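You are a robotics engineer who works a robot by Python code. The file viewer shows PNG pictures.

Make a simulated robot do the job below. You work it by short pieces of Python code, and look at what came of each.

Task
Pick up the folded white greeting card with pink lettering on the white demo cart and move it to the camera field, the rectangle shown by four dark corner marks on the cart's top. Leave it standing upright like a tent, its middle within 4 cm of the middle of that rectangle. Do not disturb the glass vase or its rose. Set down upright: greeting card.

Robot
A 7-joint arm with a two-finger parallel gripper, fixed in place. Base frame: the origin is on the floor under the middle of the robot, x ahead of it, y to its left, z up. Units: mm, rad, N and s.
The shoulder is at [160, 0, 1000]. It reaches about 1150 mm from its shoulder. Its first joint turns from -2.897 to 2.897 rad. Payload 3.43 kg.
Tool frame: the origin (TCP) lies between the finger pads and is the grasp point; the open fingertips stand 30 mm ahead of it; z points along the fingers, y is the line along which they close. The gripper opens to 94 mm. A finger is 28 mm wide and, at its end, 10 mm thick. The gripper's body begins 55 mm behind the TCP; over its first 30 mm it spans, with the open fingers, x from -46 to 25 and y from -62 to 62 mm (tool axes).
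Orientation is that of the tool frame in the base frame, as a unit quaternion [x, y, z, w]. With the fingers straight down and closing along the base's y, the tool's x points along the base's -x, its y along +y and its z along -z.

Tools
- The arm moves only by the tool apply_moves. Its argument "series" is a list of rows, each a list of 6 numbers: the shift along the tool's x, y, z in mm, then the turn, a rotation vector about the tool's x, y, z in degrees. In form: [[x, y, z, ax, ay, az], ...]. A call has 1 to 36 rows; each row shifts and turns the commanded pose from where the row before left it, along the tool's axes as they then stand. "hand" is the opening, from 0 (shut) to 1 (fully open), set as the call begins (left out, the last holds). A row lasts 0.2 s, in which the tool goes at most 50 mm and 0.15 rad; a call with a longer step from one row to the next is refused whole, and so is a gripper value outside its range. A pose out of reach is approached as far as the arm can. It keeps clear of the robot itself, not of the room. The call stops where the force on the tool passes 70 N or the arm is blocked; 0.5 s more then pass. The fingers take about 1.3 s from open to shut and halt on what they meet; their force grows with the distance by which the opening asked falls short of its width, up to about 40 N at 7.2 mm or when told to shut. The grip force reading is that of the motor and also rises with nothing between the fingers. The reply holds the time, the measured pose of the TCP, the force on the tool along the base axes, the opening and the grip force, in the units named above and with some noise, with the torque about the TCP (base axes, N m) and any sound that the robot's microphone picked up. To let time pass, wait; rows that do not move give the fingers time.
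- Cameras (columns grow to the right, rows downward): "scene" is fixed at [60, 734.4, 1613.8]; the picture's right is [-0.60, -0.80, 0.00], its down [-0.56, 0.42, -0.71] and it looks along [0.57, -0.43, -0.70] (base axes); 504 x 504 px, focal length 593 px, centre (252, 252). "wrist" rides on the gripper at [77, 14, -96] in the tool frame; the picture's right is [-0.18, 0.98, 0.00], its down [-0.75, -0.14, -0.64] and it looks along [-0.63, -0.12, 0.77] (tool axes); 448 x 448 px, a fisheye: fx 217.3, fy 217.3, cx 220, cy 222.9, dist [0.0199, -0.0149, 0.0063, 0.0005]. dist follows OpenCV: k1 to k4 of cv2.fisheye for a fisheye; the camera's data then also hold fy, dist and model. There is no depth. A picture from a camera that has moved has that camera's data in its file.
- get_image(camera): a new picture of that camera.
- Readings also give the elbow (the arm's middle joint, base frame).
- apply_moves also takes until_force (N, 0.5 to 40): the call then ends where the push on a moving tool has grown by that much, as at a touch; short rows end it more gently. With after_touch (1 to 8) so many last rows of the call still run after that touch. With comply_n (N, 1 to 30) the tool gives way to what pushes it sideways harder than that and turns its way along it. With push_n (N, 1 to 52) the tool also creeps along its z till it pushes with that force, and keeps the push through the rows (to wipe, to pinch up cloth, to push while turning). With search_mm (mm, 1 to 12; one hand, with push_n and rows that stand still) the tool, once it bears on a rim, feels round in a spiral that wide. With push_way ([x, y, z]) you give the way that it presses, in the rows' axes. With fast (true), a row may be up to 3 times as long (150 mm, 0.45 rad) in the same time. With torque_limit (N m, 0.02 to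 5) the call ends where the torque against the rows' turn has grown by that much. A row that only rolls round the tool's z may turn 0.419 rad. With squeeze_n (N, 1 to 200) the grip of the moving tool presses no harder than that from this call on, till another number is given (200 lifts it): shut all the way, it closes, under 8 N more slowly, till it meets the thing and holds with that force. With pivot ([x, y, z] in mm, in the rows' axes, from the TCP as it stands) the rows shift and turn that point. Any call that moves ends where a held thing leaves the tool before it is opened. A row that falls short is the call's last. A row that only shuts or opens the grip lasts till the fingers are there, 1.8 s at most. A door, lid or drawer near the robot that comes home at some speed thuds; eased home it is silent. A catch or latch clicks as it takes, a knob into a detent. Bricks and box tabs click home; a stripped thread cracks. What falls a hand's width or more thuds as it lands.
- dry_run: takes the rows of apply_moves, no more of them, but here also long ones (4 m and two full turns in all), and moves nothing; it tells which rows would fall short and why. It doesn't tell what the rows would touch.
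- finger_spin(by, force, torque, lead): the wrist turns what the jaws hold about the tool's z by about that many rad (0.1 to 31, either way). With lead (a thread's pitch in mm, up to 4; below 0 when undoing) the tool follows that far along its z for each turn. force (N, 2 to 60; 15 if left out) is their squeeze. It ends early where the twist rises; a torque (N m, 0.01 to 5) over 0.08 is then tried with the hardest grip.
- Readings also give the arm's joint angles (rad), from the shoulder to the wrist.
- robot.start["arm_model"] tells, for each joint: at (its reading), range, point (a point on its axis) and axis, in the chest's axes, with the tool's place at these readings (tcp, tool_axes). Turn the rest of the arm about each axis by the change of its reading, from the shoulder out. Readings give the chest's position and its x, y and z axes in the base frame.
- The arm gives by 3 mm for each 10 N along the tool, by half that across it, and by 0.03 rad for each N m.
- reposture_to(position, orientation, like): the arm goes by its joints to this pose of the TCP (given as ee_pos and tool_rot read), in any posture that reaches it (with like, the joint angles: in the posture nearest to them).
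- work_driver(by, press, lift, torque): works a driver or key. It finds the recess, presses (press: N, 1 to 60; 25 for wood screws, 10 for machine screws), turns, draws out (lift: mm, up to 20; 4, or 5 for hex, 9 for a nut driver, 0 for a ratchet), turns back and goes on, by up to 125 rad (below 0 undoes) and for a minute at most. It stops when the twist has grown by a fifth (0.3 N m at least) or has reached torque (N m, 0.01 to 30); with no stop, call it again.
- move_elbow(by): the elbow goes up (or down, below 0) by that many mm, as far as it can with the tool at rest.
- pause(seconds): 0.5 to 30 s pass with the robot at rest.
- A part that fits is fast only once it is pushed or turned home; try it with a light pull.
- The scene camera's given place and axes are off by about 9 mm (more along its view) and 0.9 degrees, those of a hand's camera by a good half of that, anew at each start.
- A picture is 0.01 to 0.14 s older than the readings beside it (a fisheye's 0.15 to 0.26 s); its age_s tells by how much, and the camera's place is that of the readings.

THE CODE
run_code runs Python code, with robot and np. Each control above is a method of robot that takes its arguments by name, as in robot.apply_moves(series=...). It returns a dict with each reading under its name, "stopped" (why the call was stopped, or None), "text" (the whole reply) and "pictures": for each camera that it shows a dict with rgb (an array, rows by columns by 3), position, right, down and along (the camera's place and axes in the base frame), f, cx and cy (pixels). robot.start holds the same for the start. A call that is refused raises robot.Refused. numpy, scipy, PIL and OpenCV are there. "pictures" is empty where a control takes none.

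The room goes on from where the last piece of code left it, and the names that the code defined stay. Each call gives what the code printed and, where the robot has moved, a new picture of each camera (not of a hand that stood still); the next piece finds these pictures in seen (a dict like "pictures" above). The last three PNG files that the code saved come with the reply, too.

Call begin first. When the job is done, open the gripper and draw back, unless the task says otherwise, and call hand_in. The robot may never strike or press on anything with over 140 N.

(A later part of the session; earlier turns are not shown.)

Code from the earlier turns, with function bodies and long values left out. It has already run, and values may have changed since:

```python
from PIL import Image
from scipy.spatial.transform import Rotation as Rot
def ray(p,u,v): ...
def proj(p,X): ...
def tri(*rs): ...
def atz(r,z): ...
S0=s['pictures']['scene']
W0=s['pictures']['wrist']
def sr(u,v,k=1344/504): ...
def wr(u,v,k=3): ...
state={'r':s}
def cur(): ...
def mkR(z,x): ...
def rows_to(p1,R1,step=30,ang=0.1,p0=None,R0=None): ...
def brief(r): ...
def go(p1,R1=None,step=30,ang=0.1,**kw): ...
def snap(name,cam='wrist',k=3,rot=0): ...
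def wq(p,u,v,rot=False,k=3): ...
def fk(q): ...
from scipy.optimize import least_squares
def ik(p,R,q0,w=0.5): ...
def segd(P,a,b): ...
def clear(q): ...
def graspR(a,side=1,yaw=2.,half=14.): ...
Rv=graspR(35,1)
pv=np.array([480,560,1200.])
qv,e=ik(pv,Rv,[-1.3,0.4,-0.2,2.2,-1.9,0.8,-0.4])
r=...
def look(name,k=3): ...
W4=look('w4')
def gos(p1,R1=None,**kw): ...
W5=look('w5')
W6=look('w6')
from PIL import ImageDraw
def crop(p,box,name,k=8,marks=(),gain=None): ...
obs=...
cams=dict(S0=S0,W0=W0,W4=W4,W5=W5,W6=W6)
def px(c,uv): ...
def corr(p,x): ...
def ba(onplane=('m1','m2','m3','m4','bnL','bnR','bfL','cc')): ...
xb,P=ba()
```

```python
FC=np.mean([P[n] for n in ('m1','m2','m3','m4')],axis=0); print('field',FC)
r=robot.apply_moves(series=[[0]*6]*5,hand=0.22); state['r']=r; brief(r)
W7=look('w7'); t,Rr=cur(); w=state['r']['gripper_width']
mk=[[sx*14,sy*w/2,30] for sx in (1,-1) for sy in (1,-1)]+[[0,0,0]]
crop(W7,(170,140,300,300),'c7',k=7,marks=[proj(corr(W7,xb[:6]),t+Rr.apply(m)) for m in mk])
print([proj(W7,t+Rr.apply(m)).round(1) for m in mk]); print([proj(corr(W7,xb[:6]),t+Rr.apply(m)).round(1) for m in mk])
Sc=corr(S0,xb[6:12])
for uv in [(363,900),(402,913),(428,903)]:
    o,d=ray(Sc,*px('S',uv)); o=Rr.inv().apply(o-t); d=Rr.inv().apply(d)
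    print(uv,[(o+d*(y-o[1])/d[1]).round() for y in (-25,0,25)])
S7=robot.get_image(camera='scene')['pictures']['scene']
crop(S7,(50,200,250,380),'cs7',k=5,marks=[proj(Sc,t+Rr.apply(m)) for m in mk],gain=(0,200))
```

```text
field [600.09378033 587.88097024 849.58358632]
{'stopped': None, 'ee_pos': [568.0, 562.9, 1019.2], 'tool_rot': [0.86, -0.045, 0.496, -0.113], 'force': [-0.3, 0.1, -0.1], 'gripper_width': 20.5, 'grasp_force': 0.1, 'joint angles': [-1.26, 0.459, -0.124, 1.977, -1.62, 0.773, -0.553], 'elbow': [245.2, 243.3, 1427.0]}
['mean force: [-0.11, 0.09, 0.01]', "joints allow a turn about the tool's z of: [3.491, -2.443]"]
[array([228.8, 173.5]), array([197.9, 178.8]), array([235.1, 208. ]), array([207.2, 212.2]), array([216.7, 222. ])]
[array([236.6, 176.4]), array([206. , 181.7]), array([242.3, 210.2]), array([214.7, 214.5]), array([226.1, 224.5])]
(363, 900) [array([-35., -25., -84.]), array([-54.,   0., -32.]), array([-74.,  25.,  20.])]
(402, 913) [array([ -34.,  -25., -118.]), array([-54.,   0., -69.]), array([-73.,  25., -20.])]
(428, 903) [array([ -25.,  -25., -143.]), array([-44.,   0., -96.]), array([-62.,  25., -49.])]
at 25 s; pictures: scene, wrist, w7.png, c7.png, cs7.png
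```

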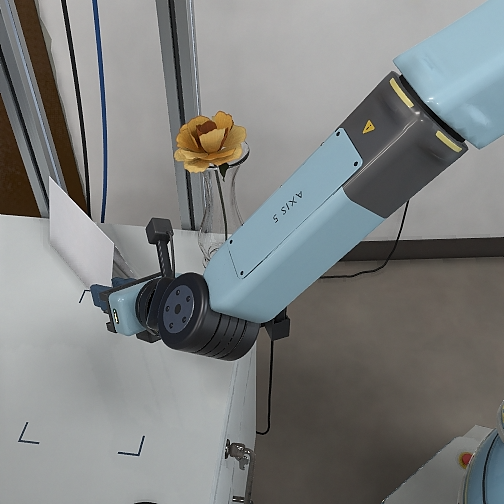

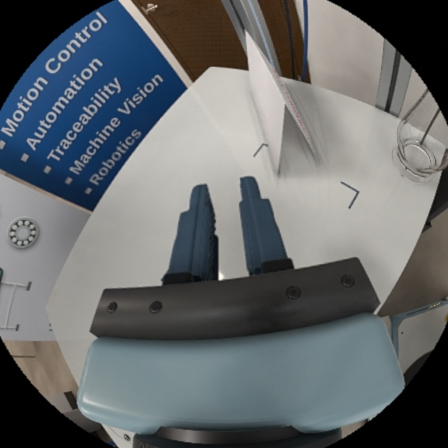

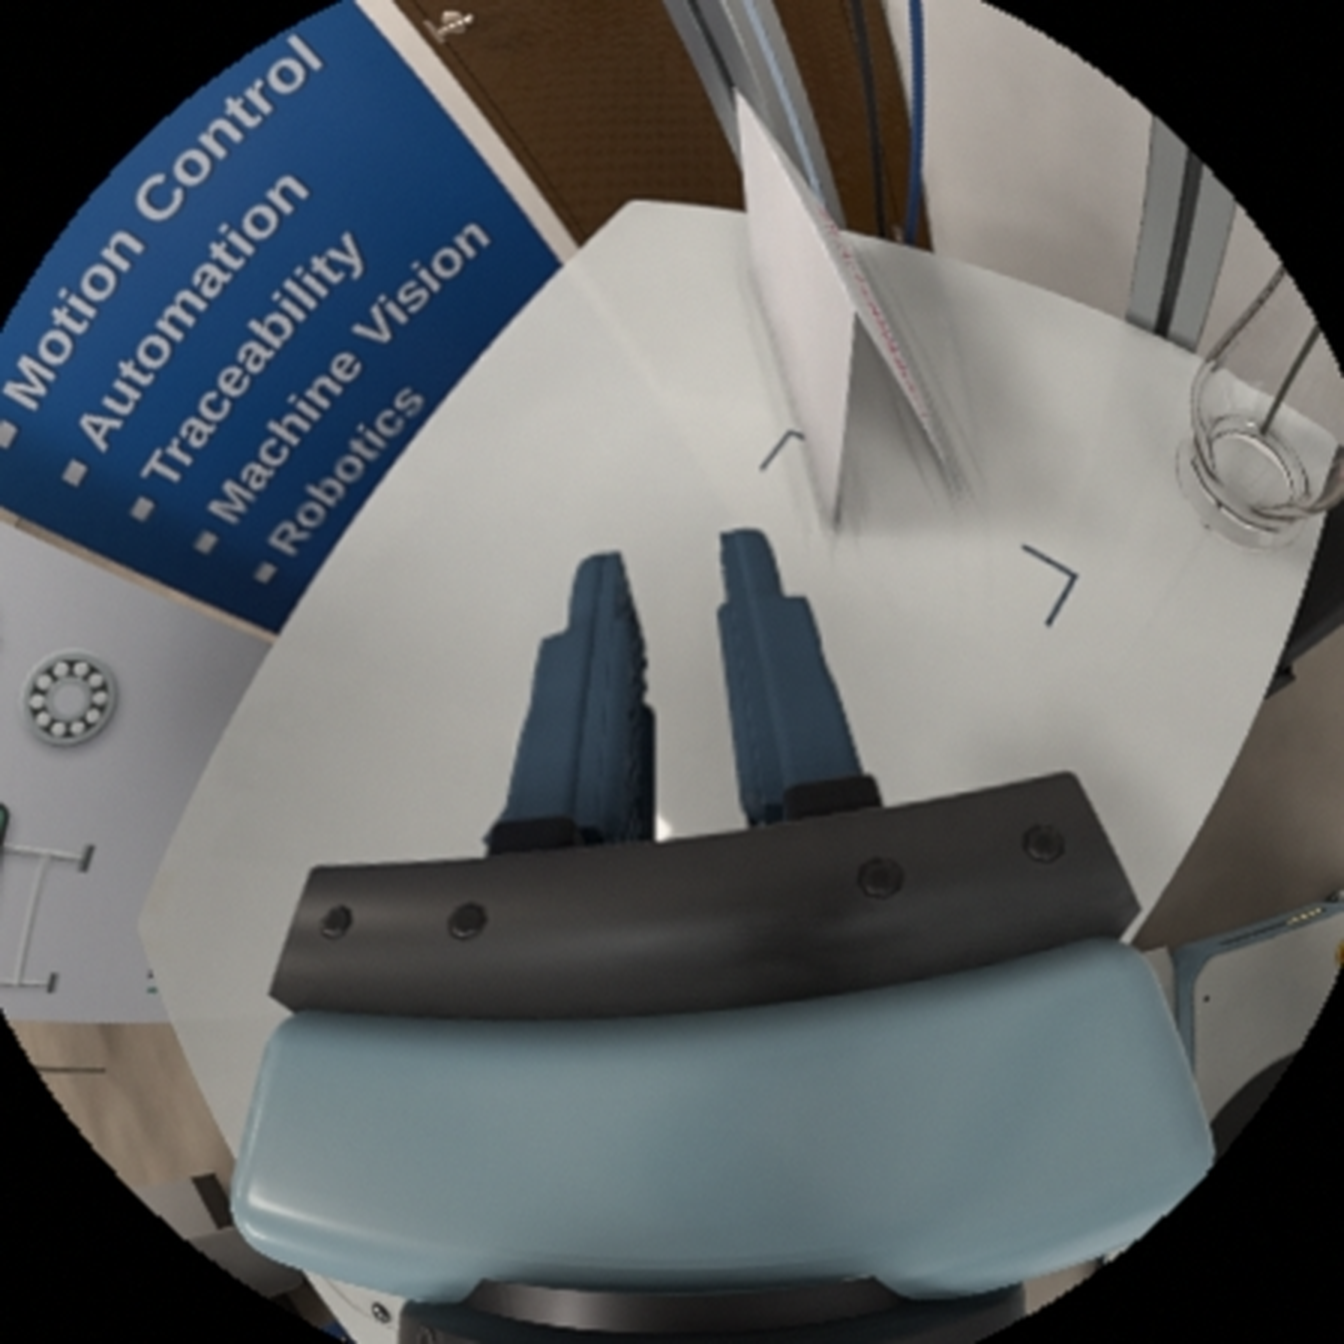

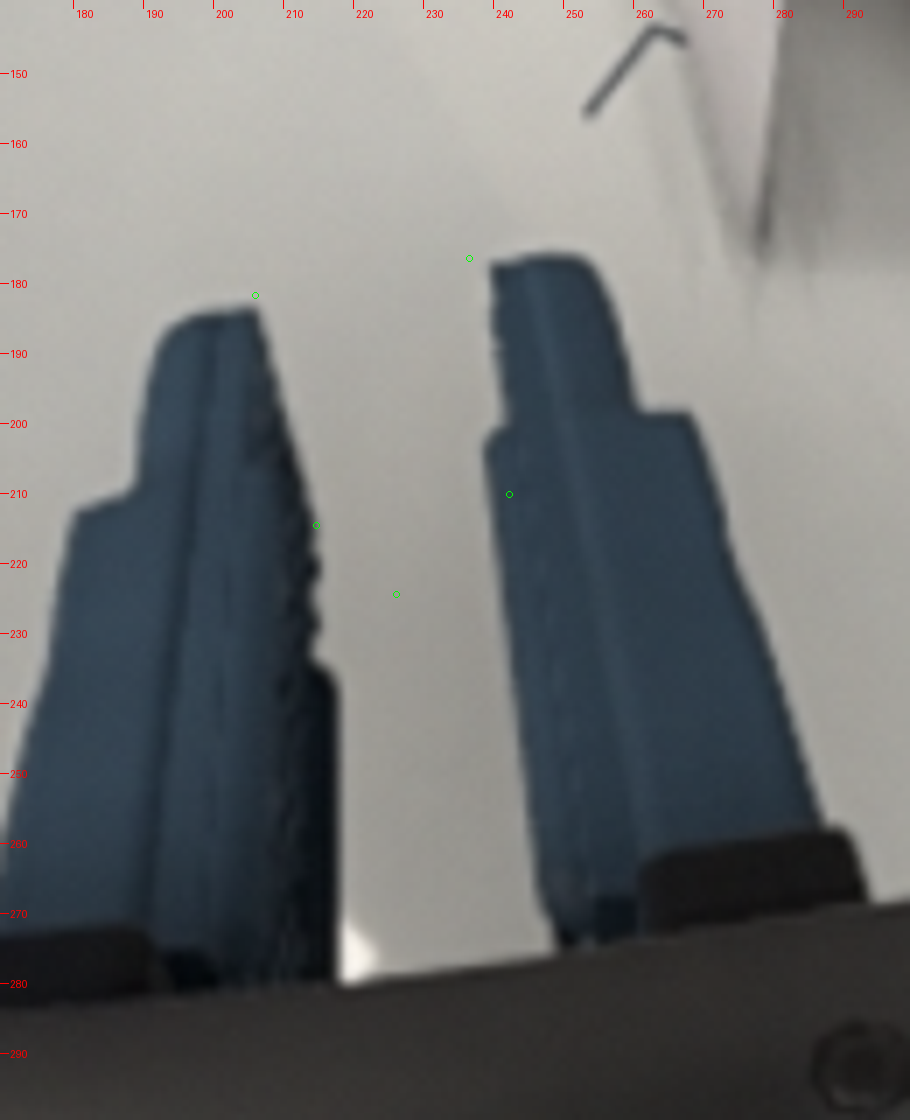

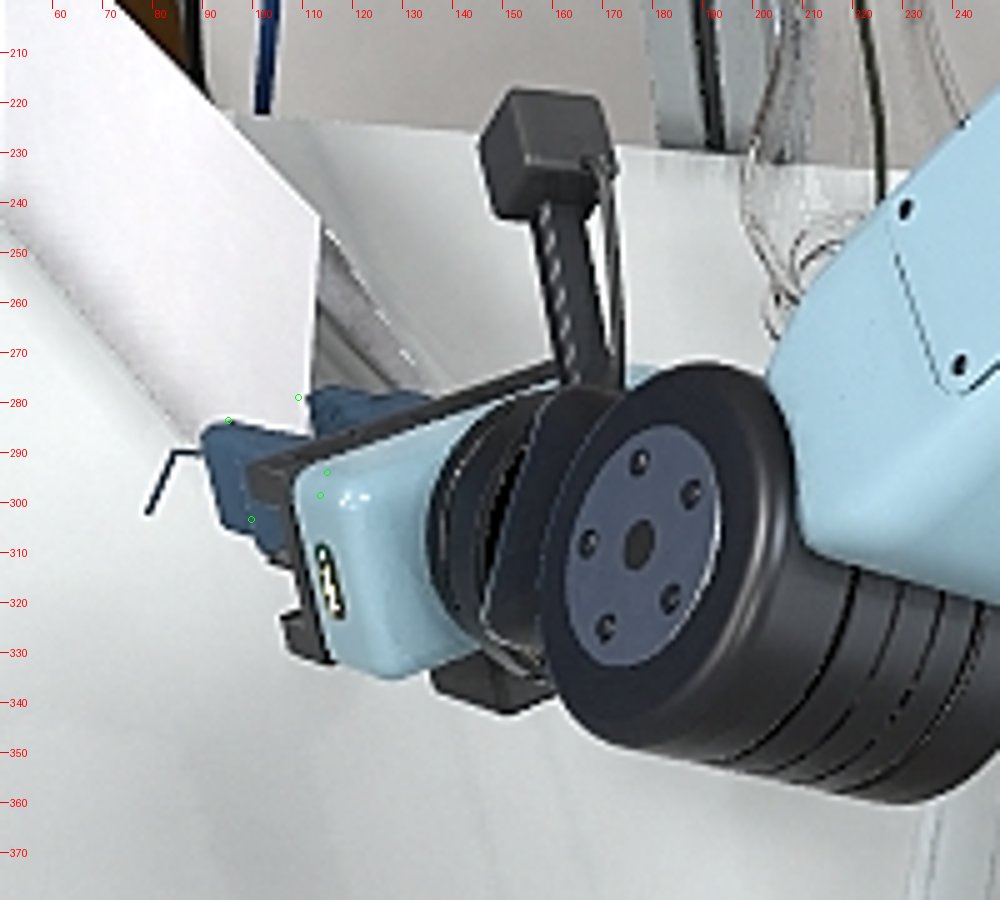

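```python
ROSE=np.array([622,370,1153.]);LEAF=np.array([588,373,1106.])
e=(P['rf']-P['rn'])+(P['bfL']-P['bnL']); e[2]=0; e/=np.linalg.norm(e); yaw=np.degrees(np.arctan2(e[1],e[0]))
l=np.array([-e[1],e[0],0]); print('yaw',yaw,[(n,round((P[n]-P['rn'])@e,1),round((P[n]-P['rn'])@l,1)) for n in ('rf','bnL','bnR','bfL')])
half=13.6
Rg=graspR(30,1,yaw,half)
dn=l*np.sin(np.radians(half))-np.array([0,0,1])*np.cos(np.radians(half))
pg=P['rn']+92*dn+3*e; print('grasp',pg)
pre=pg-62*e
gos(pre+[-10,0,50],Rg,step=20)
gos(pre,Rg,step=12)
W8=look('w8'); print(cur()[0]-pre,np.degrees((Rg.inv()*cur()[1]).as_rotvec()))
crop(W8,(150,20,320,260),'c8',k=5,marks=[proj(corr(W8,xb[:6]),X) for X in P.values()],gain=(40,230))
```

```text
yaw 2.131085298914081 [('rf', np.float64(216.9), np.float64(-1.4)), ('bnL', np.float64(3.7), np.float64(30.3)), ('bnR', np.float64(1.7), np.float64(-35.3)), ('bfL', np.float64(218.0), np.float64(31.7))]
grasp [690.94215515 528.54404796 894.25326956]
{'stopped': None, 'ee_pos': [620.6, 522.9, 945.3], 'tool_rot': [0.862, -0.043, 0.494, -0.11], 'force': [-0.2, 0.7, 0.4], 'gripper_width': 20.5, 'grasp_force': 0.0, 'joint angles': [-1.19, 0.564, -0.178, 2.033, -1.869, 0.705, -0.3], 'elbow': [281.0, 273.4, 1398.2]}
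["joints allow a turn about the tool's z of: [3.316, -4.014]"]
({'rose': [227, 225, 154], 'leaf': [189, 180, 119], 'vase': [289, 239, 185]}, array([ 279.,  278., 1398.]), array([ 444.,  492., 1046.]))
{'stopped': None, 'ee_pos': [628.5, 528.1, 891.9], 'tool_rot': [0.86, -0.041, 0.496, -0.114], 'force': [0.4, 0.3, 0.1], 'gripper_width': 20.5, 'grasp_force': 0.1, 'joint angles': [-1.164, 0.665, -0.159, 2.019, -1.984, 0.731, -0.159], 'elbow': [301.9, 310.0, 1368.5]}
["joints allow a turn about the tool's z of: [3.316, -4.014]"]
({'rose': [231, 261, 194], 'leaf': [190, 211, 153], 'vase': [288, 268, 200]}, array([ 301.,  310., 1365.]), array([452., 495., 991.]))
[ 0.41496354  0.26147658 -3.45326956] [ 0.44077296 -0.09905041 -0.02751513]
at 29 s; pictures: scene, wrist, w8.png, c8.png
```

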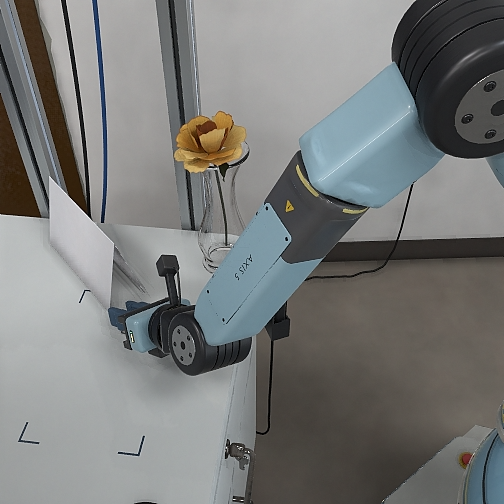

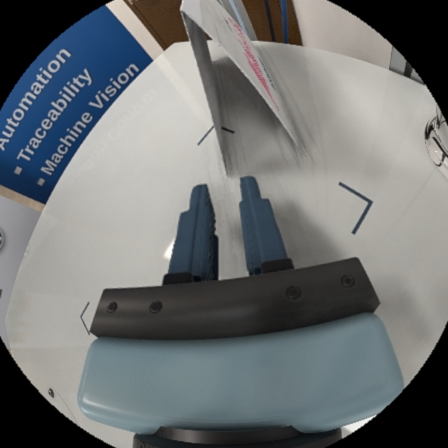

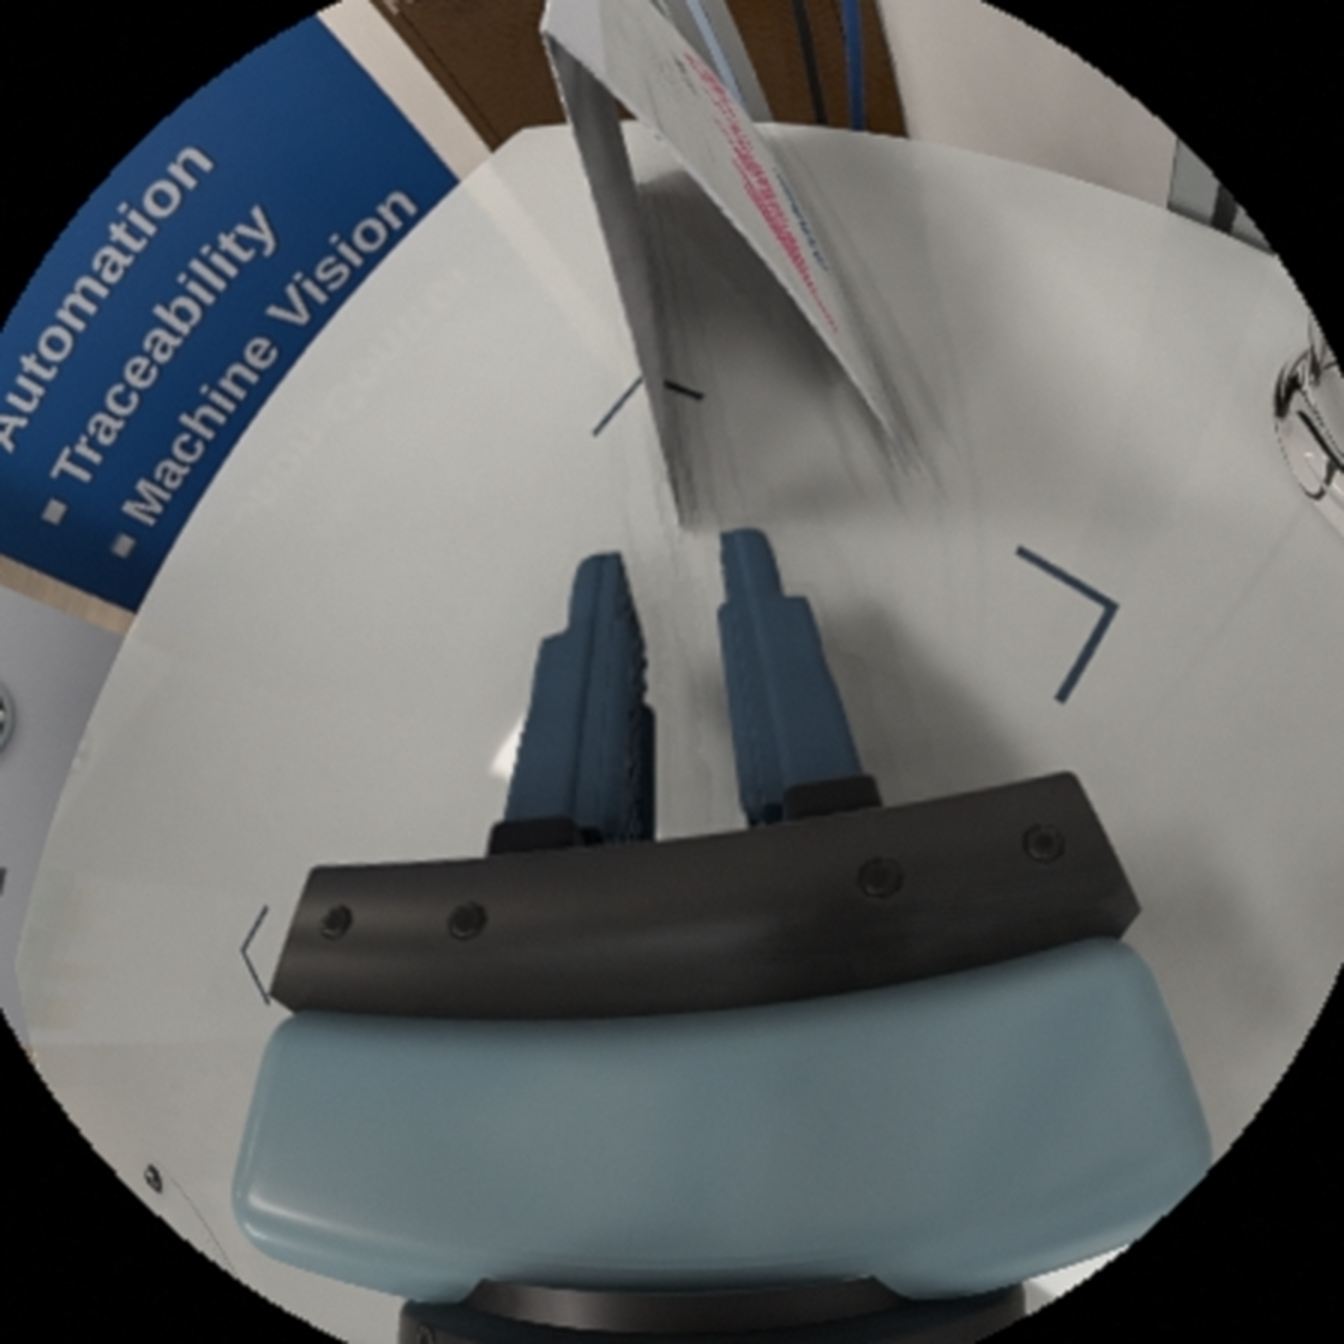

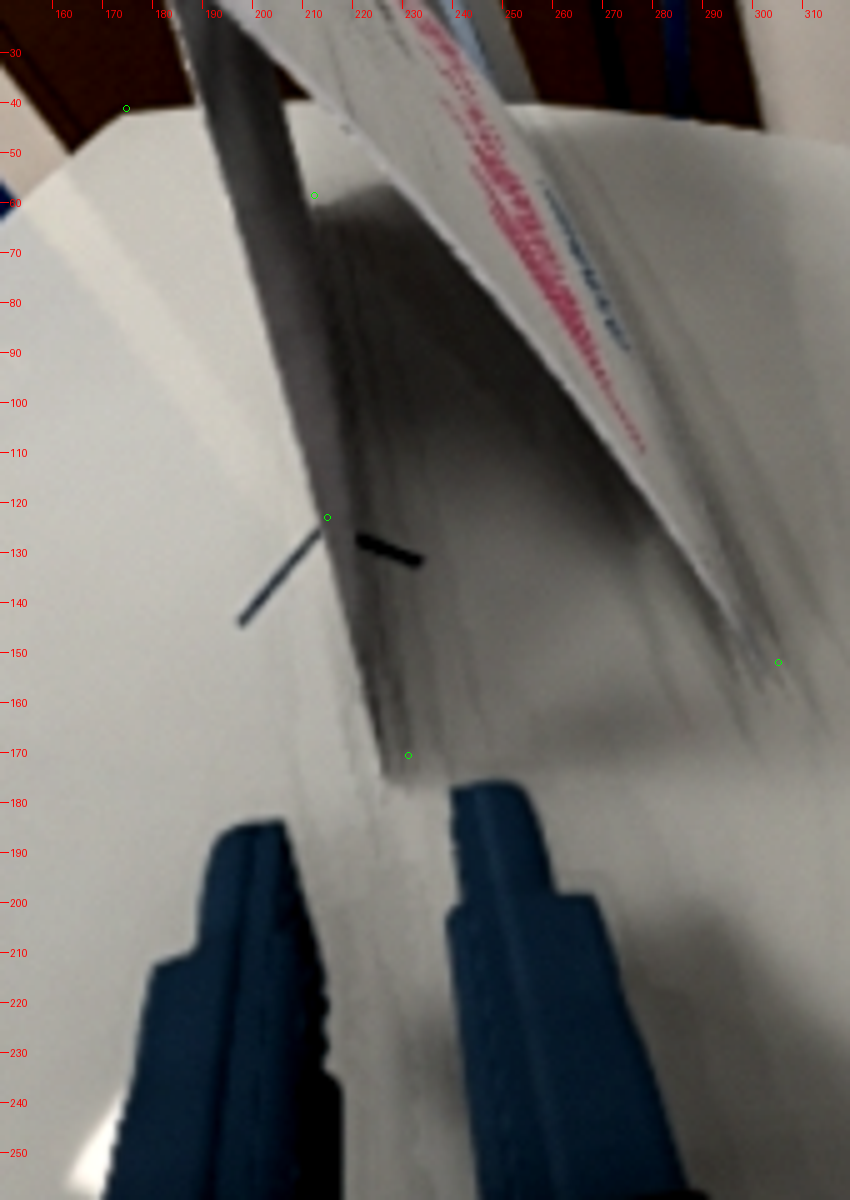

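```python
cams['W8']=W8
obs['rn']['W8']=(544,30); obs['bnL']['W8']=(681,526); obs['bnR']['W8']=(907,466); obs['m1']['W8']=(1116,606); obs['m3']['W8']=(242,951); obs['cc']['W8']=(524,129)
obs['bnL']['W5']=(1081,474); obs['bnL']['W6']=(835,532); obs['bnL'].pop('W4'); obs['bnL']['S0']=(293,835)
obs['bfL']['W5']=(948,220); obs['bfL']['W8']=(636,184); obs['bfL']['S0']=(134,653)
xb,P=ba()
t,Rr=cur()
for n in ('rn','rf','bnL','bfL','bnR'): print(n,Rr.inv().apply(P[n]-t).round(1))
print(t)
```

```text
wrist [-3.4 -2.6 -2.5] [ 0.21 -0.28  0.67] scene [ 5.1 10.8  6.6] [0.04 0.33 0.57] z 849.9 rms 0.84
m1 [639.4 430.5 849.9] {'S0': [-0.1, -0.1], 'W4': [0.7, -0.3], 'W5': [0.6, -0.2], 'W6': [-0.1, 0.5], 'W0': [-0.1, -0.0], 'W8': [-0.4, -0.1]}
m2 [757.5 548.9 849.8] {'S0': [0.1, 0.1], 'W4': [0.5, -0.3], 'W5': [0.6, -0.0], 'W6': [-1.0, 0.0]}
m3 [561.6 744.6 850.1] {'S0': [0.1, 0.6], 'W4': [0.7, -0.5], 'W5': [0.3, 0.2], 'W6': [-0.6, 0.2], 'W8': [0.0, -0.6]}
m4 [443.8 625.6 849.9] {'S0': [0.0, 0.0]}
rn [689.2 505.8 983.9] {'S0': [0.5, 0.1], 'W4': [-0.4, -0.7], 'W5': [0.3, -0.2], 'W6': [-0.5, 0.6], 'W8': [0.1, -0.1]}
rf [905.5 512.2 982.8] {'S0': [0.3, 0.8], 'W4': [0.4, -0.7], 'W5': [-0.3, -0.1], 'W6': [-0.2, -0.2]}
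bnL [688.7 539.3 850.1] {'S0': [-0.3, -0.7], 'W5': [-0.3, -0.4], 'W6': [-1.2, 0.8], 'W8': [1.0, 0.2]}
bnR [690.9 472.7 850.1] {'S0': [-0.7, 0.3], 'W4': [0.3, 1.5], 'W5': [-0.7, 0.1], 'W8': [0.6, -0.6]}
bfL [900.8 547.5 849.7] {'S0': [0.2, -1.2], 'W5': [0.2, 1.2], 'W8': [-0.6, -0.2]}
cc [1072.3  628.2  849.8] {'W4': [-0.2, -0.0], 'W5': [0.7, 0.1], 'W6': [-0.9, 0.4], 'W8': [0.0, -0.8]}
rn [112.5   0.4   2.9]
rf [220.4   3.8 190.5]
bnL [-6.4 -0.2 72.8]
bfL [ 99.6   1.  256.6]
bnR [ 6.9 64.5 64.2]
[629.4 526.5 890.8]
at 29 s; pictures: none, as the robot has not moved
```

```python
def rel(d,step=8,**kw):
    Rr=cur()[1]; d=np.array(d,float); n=int(max(1,np.ceil(np.linalg.norm(d)/step)))
    row=[float(a) for a in Rr.inv().apply(d/n)]+[0,0,0]
    r=robot.apply_moves(series=[row]*n,**kw); state['r']=r; brief(r); print(clear(r['joint angles'])); return r
r=robot.apply_moves(series=[[0]*6]*2,hand=0.17); state['r']=r
rel(e*36+np.array([0,-0.3,2.0]),step=5,until_force=4)
W9=look('w9'); t,Rr=cur(); print(t)
for n in ('rn','rf','bnL','bfL','bnR'): print(n,Rr.inv().apply(P[n]-t).round(1))
crop(W9,(150,20,340,260),'c9',k=5,marks=[proj(corr(W9,xb[:6]),X) for X in list(P.values())+[P['rn']+(P['bnL']-P['rn'])*a for a in (.2,.4,.6,.8)]],gain=(20,230))
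```

```text
{'stopped': None, 'ee_pos': [664.2, 528.6, 894.4], 'tool_rot': [0.861, -0.041, 0.494, -0.115], 'force': [0.1, -0.1, 0.1], 'gripper_width': 15.6, 'grasp_force': 0.1, 'joint angles': [-1.133, 0.681, -0.187, 1.969, -2.007, 0.681, -0.176], 'elbow': [316.8, 312.0, 1358.4]}
["joints allow a turn about the tool's z of: [4.363, -4.014]"]
({'rose': [204, 241, 187], 'leaf': [163, 192, 154], 'vase': [261, 250, 184]}, array([ 314.,  310., 1360.]), array([487., 495., 995.]))
[664.7 528.8 894.6]
rn [ 91.8   2.  -26. ]
rf [199.7   5.4 161.6]
bnL [-27.1   1.5  43.9]
bfL [ 78.9   2.7 227.7]
bnR [-13.8  66.2  35.3]
at 32 s; pictures: scene, wrist, w9.png, c9.png
```

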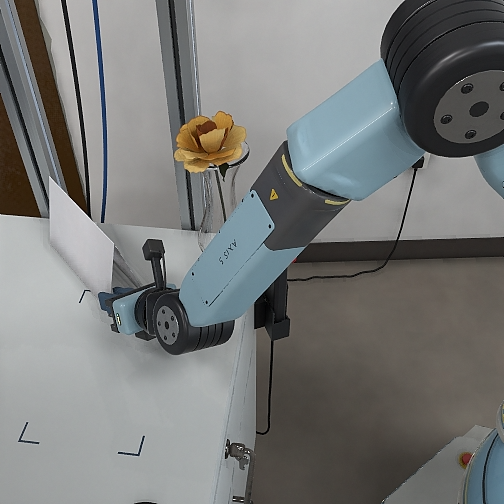

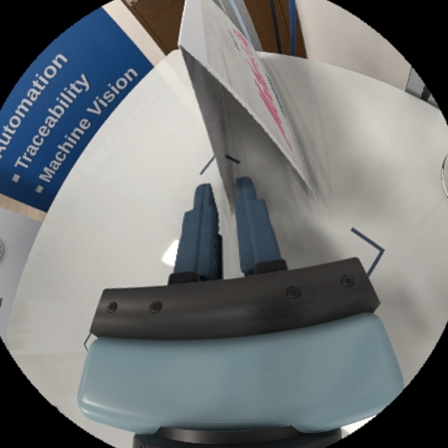

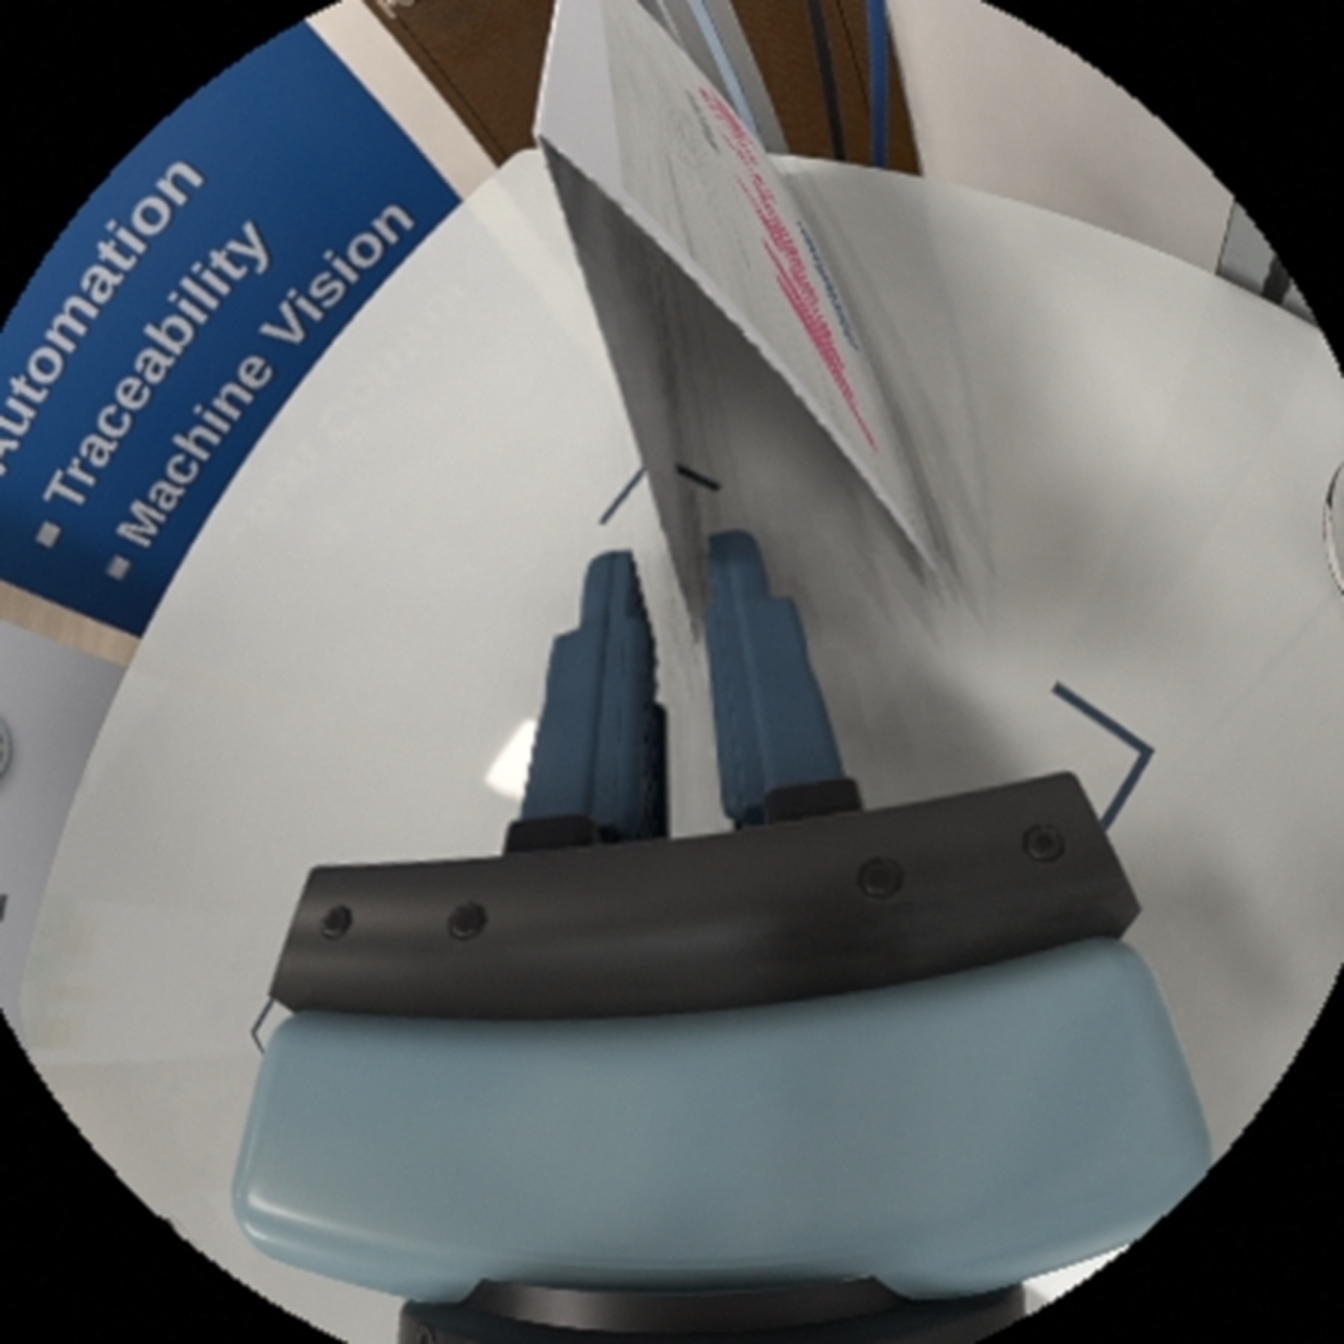

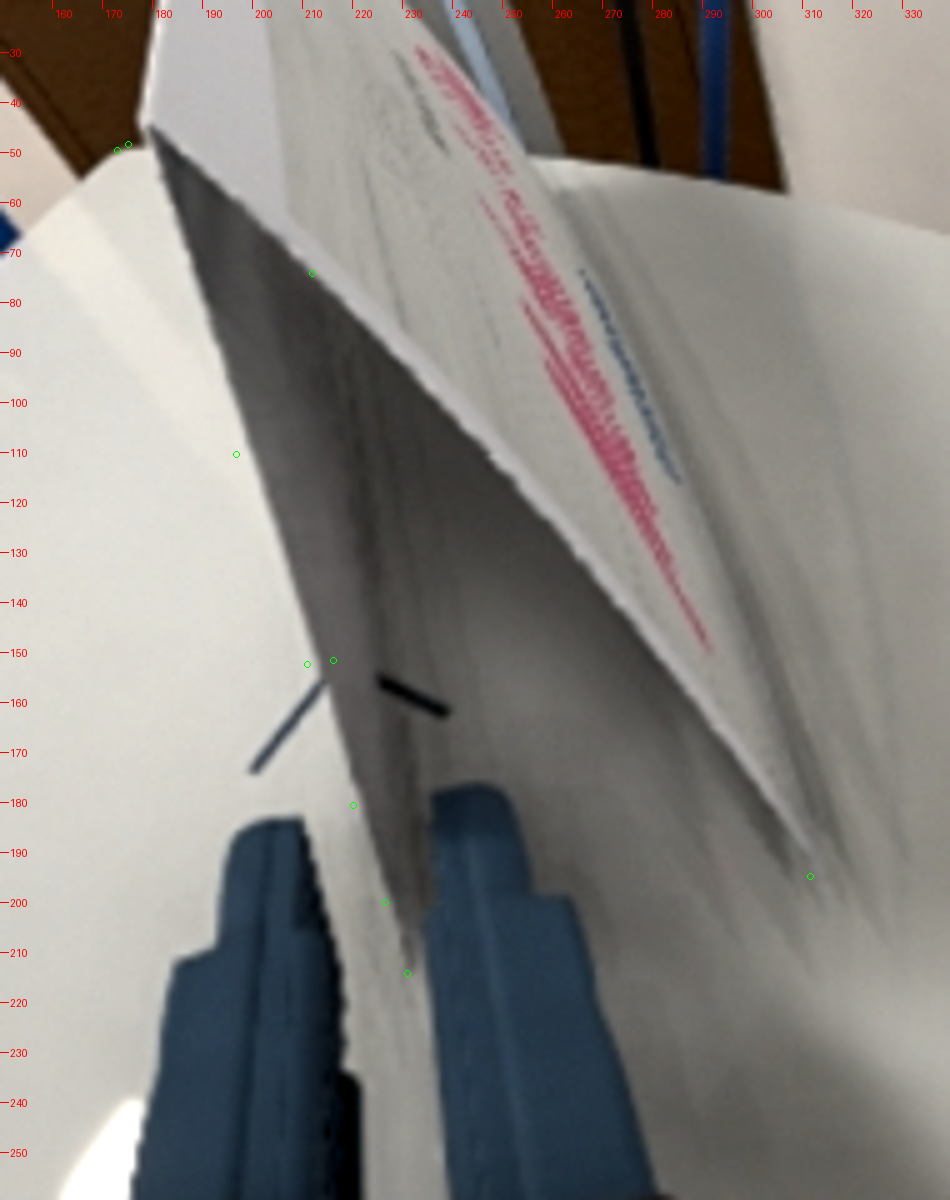

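```python
rel(e*25+np.array([0,-1.5,0.0]),step=4,until_force=4)
W10=look('w10'); t,Rr=cur(); print(t)
for n in ('rn','rf','bnL','bfL','bnR'): print(n,Rr.inv().apply(P[n]-t).round(1))
S10=robot.get_image(camera='scene')['pictures']['scene']
crop(S10,(30,160,230,360),'cs10',k=5,marks=[proj(corr(S0,xb[6:12]),X) for X in P.values()])
```

```text
{'stopped': None, 'ee_pos': [690.7, 526.0, 894.8], 'tool_rot': [0.861, -0.041, 0.494, -0.115], 'force': [-0.6, -0.2, -0.2], 'gripper_width': 15.6, 'grasp_force': 0.1, 'joint angles': [-1.1, 0.698, -0.194, 1.927, -2.025, 0.651, -0.19], 'elbow': [326.7, 310.3, 1352.4]}
["joints allow a turn about the tool's z of: [4.363, -4.014]"]
({'rose': [184, 227, 188], 'leaf': [143, 180, 161], 'vase': [241, 238, 177]}, array([ 327.,  310., 1354.]), array([514., 495., 996.]))
[690.4 526.1 894.7]
rn [ 78.2  -1.7 -47.6]
rf [186.    1.7 140. ]
bnL [-40.8  -2.2  22.3]
bfL [ 65.3  -1.  206.1]
bnR [-27.4  62.5  13.7]
at 35 s; pictures: scene, wrist, w10.png, cs10.png
```

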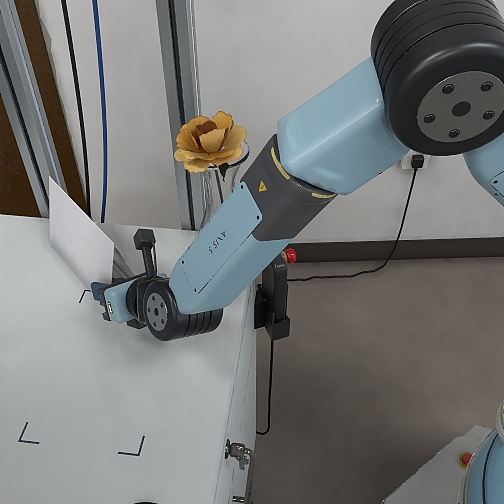

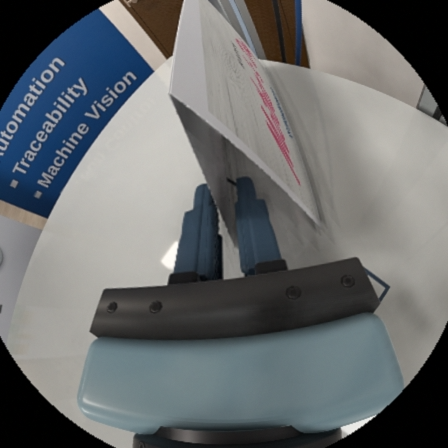

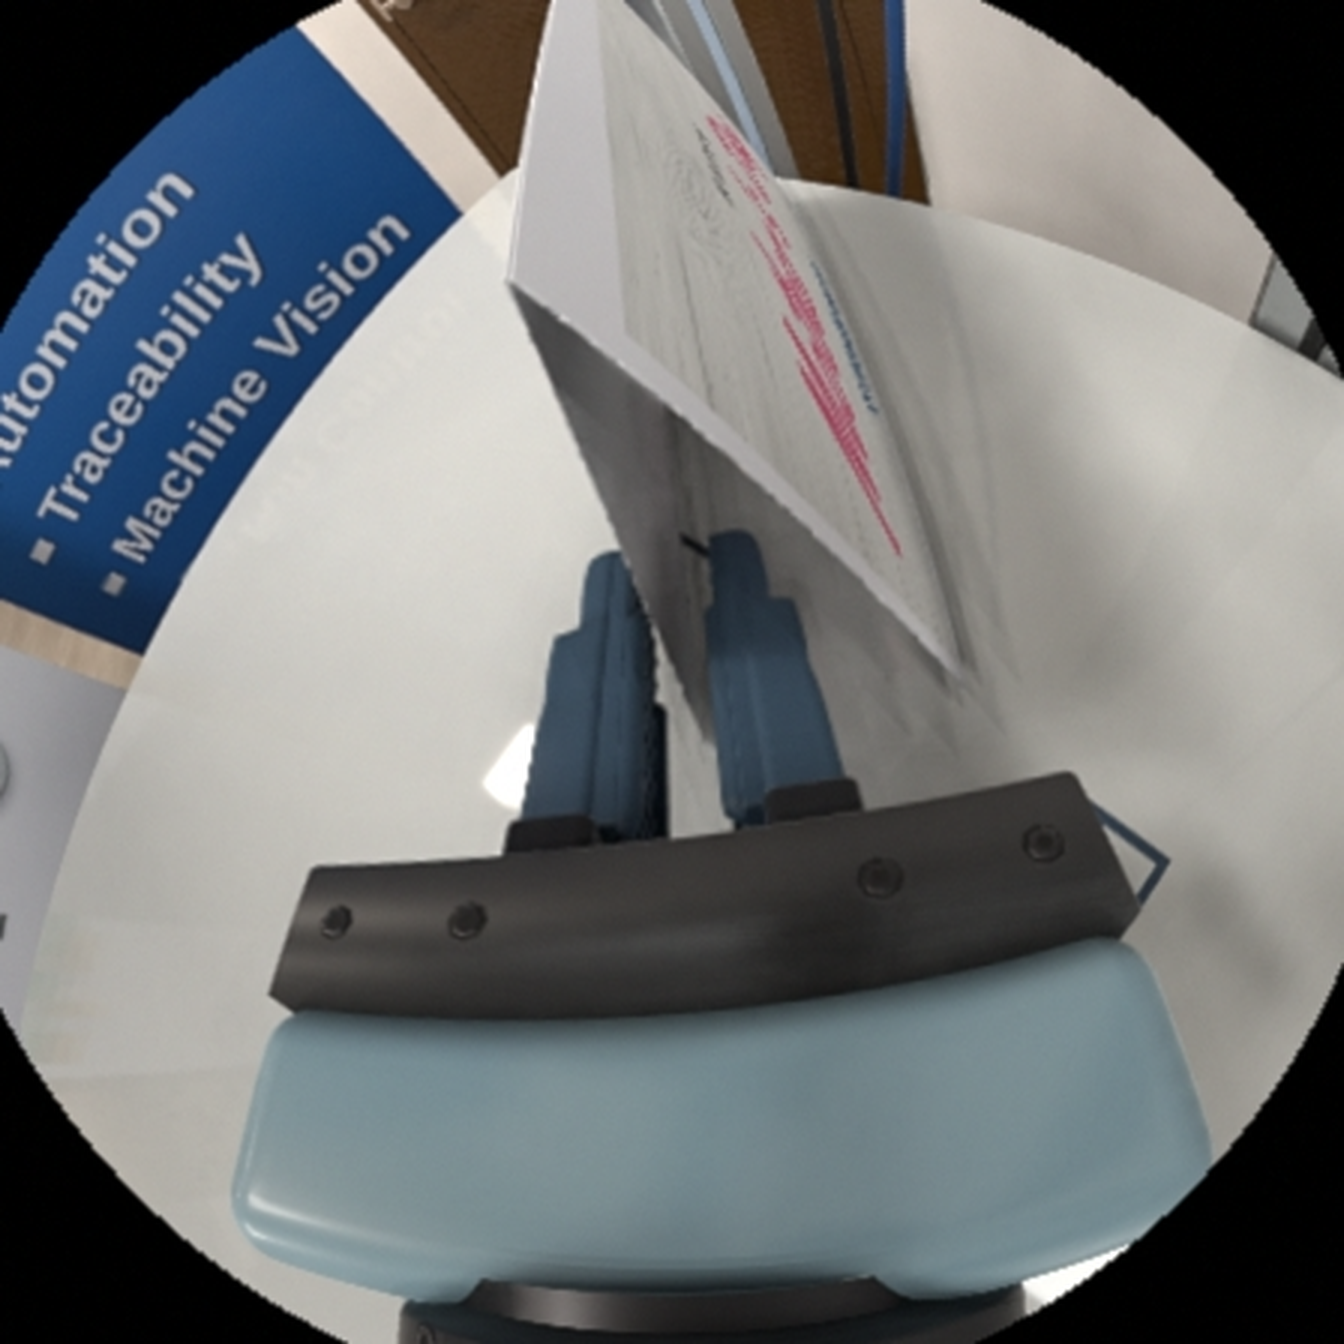

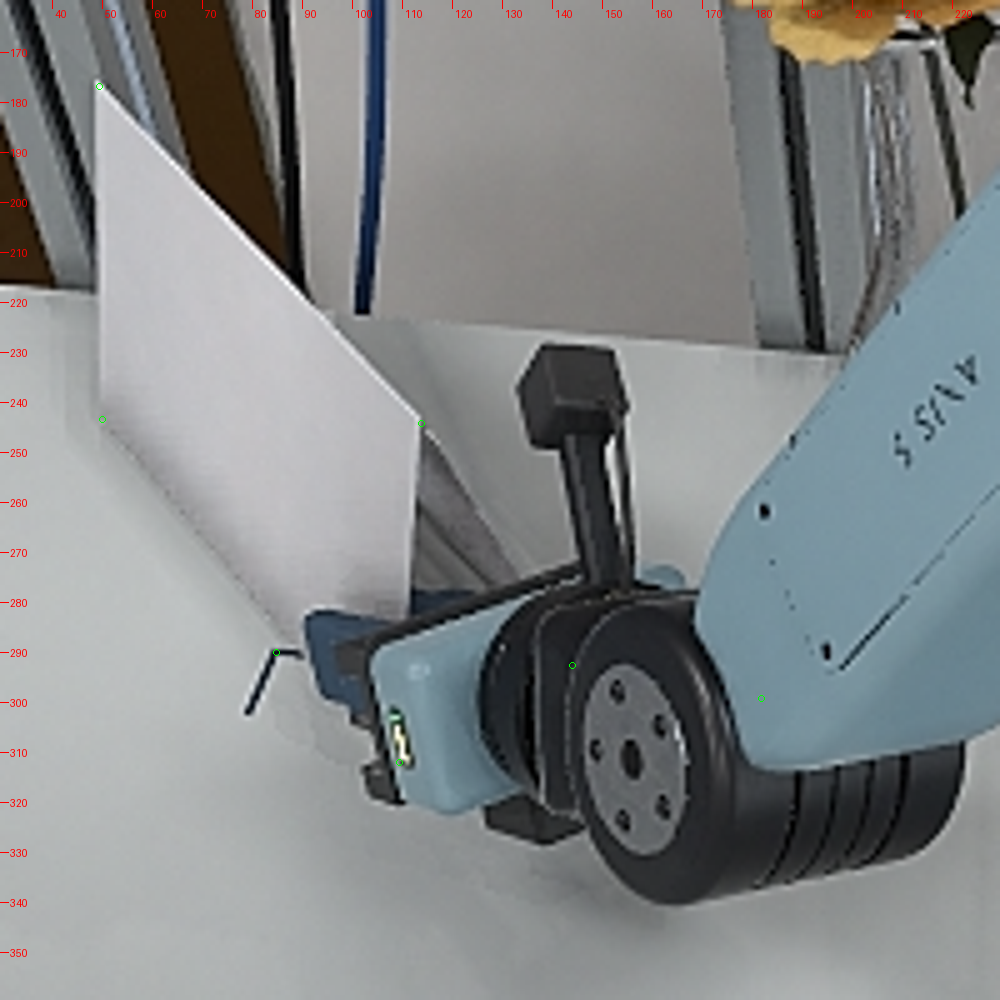

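```python
r=robot.apply_moves(series=[[0]*6]*6,hand=0.0,squeeze_n=15); state['r']=r; brief(r)
W11=look('w11'); tg,Rgr=cur(); print(tg,state['r']['gripper_width'],state['r']['grasp_force'])
rel([0,0,15],step=3)
W12=look('w12'); brief(state['r'])
S12=robot.get_image(camera='scene')['pictures']['scene']
crop(S12,(30,160,230,360),'cs12',k=5,marks=[proj(corr(S0,xb[6:12]),P[n]+cur()[0]-tg) for n in ('rn','rf','bnL','bfL','bnR')])
```

```text
{'stopped': None, 'ee_pos': [690.0, 527.1, 896.4], 'tool_rot': [0.861, -0.041, 0.493, -0.115], 'force': [0.5, -0.7, 0.6], 'gripper_width': 4.4, 'grasp_force': 17.7, 'joint angles': [-1.098, 0.696, -0.192, 1.927, -2.021, 0.648, -0.195], 'elbow': [326.3, 310.0, 1358.9]}
['mean force: [0.12, 0.03, -0.06]', "joints allow a turn about the tool's z of: [4.363, -4.014]"]
[690.  527.  896.3] 4.4 16.6
{'stopped': None, 'ee_pos': [690.4, 527.7, 911.2], 'tool_rot': [0.862, -0.042, 0.492, -0.114], 'force': [0.9, 0.2, -0.1], 'gripper_width': 4.4, 'grasp_force': 17.3, 'joint angles': [-1.103, 0.672, -0.197, 1.927, -1.993, 0.637, -0.232], 'elbow': [321.6, 301.1, 1363.8]}
["joints allow a turn about the tool's z of: [3.491, -4.014]"]
({'rose': [181, 217, 177], 'leaf': [142, 171, 152], 'vase': [239, 231, 171]}, array([ 322.,  302., 1363.]), array([ 514.,  495., 1012.]))
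{'stopped': None, 'ee_pos': [690.4, 527.6, 911.0], 'tool_rot': [0.861, -0.041, 0.493, -0.115], 'force': [-0.9, 0.2, -0.2], 'gripper_width': 4.4, 'grasp_force': 16.7, 'joint angles': [-1.103, 0.672, -0.197, 1.927, -1.993, 0.637, -0.232], 'elbow': [322.0, 301.8, 1367.2]}
['mean force: [-0.08, 0.17, -0.07]']
at 40 s; pictures: scene, wrist, w11.png, w12.png, cs12.png
```

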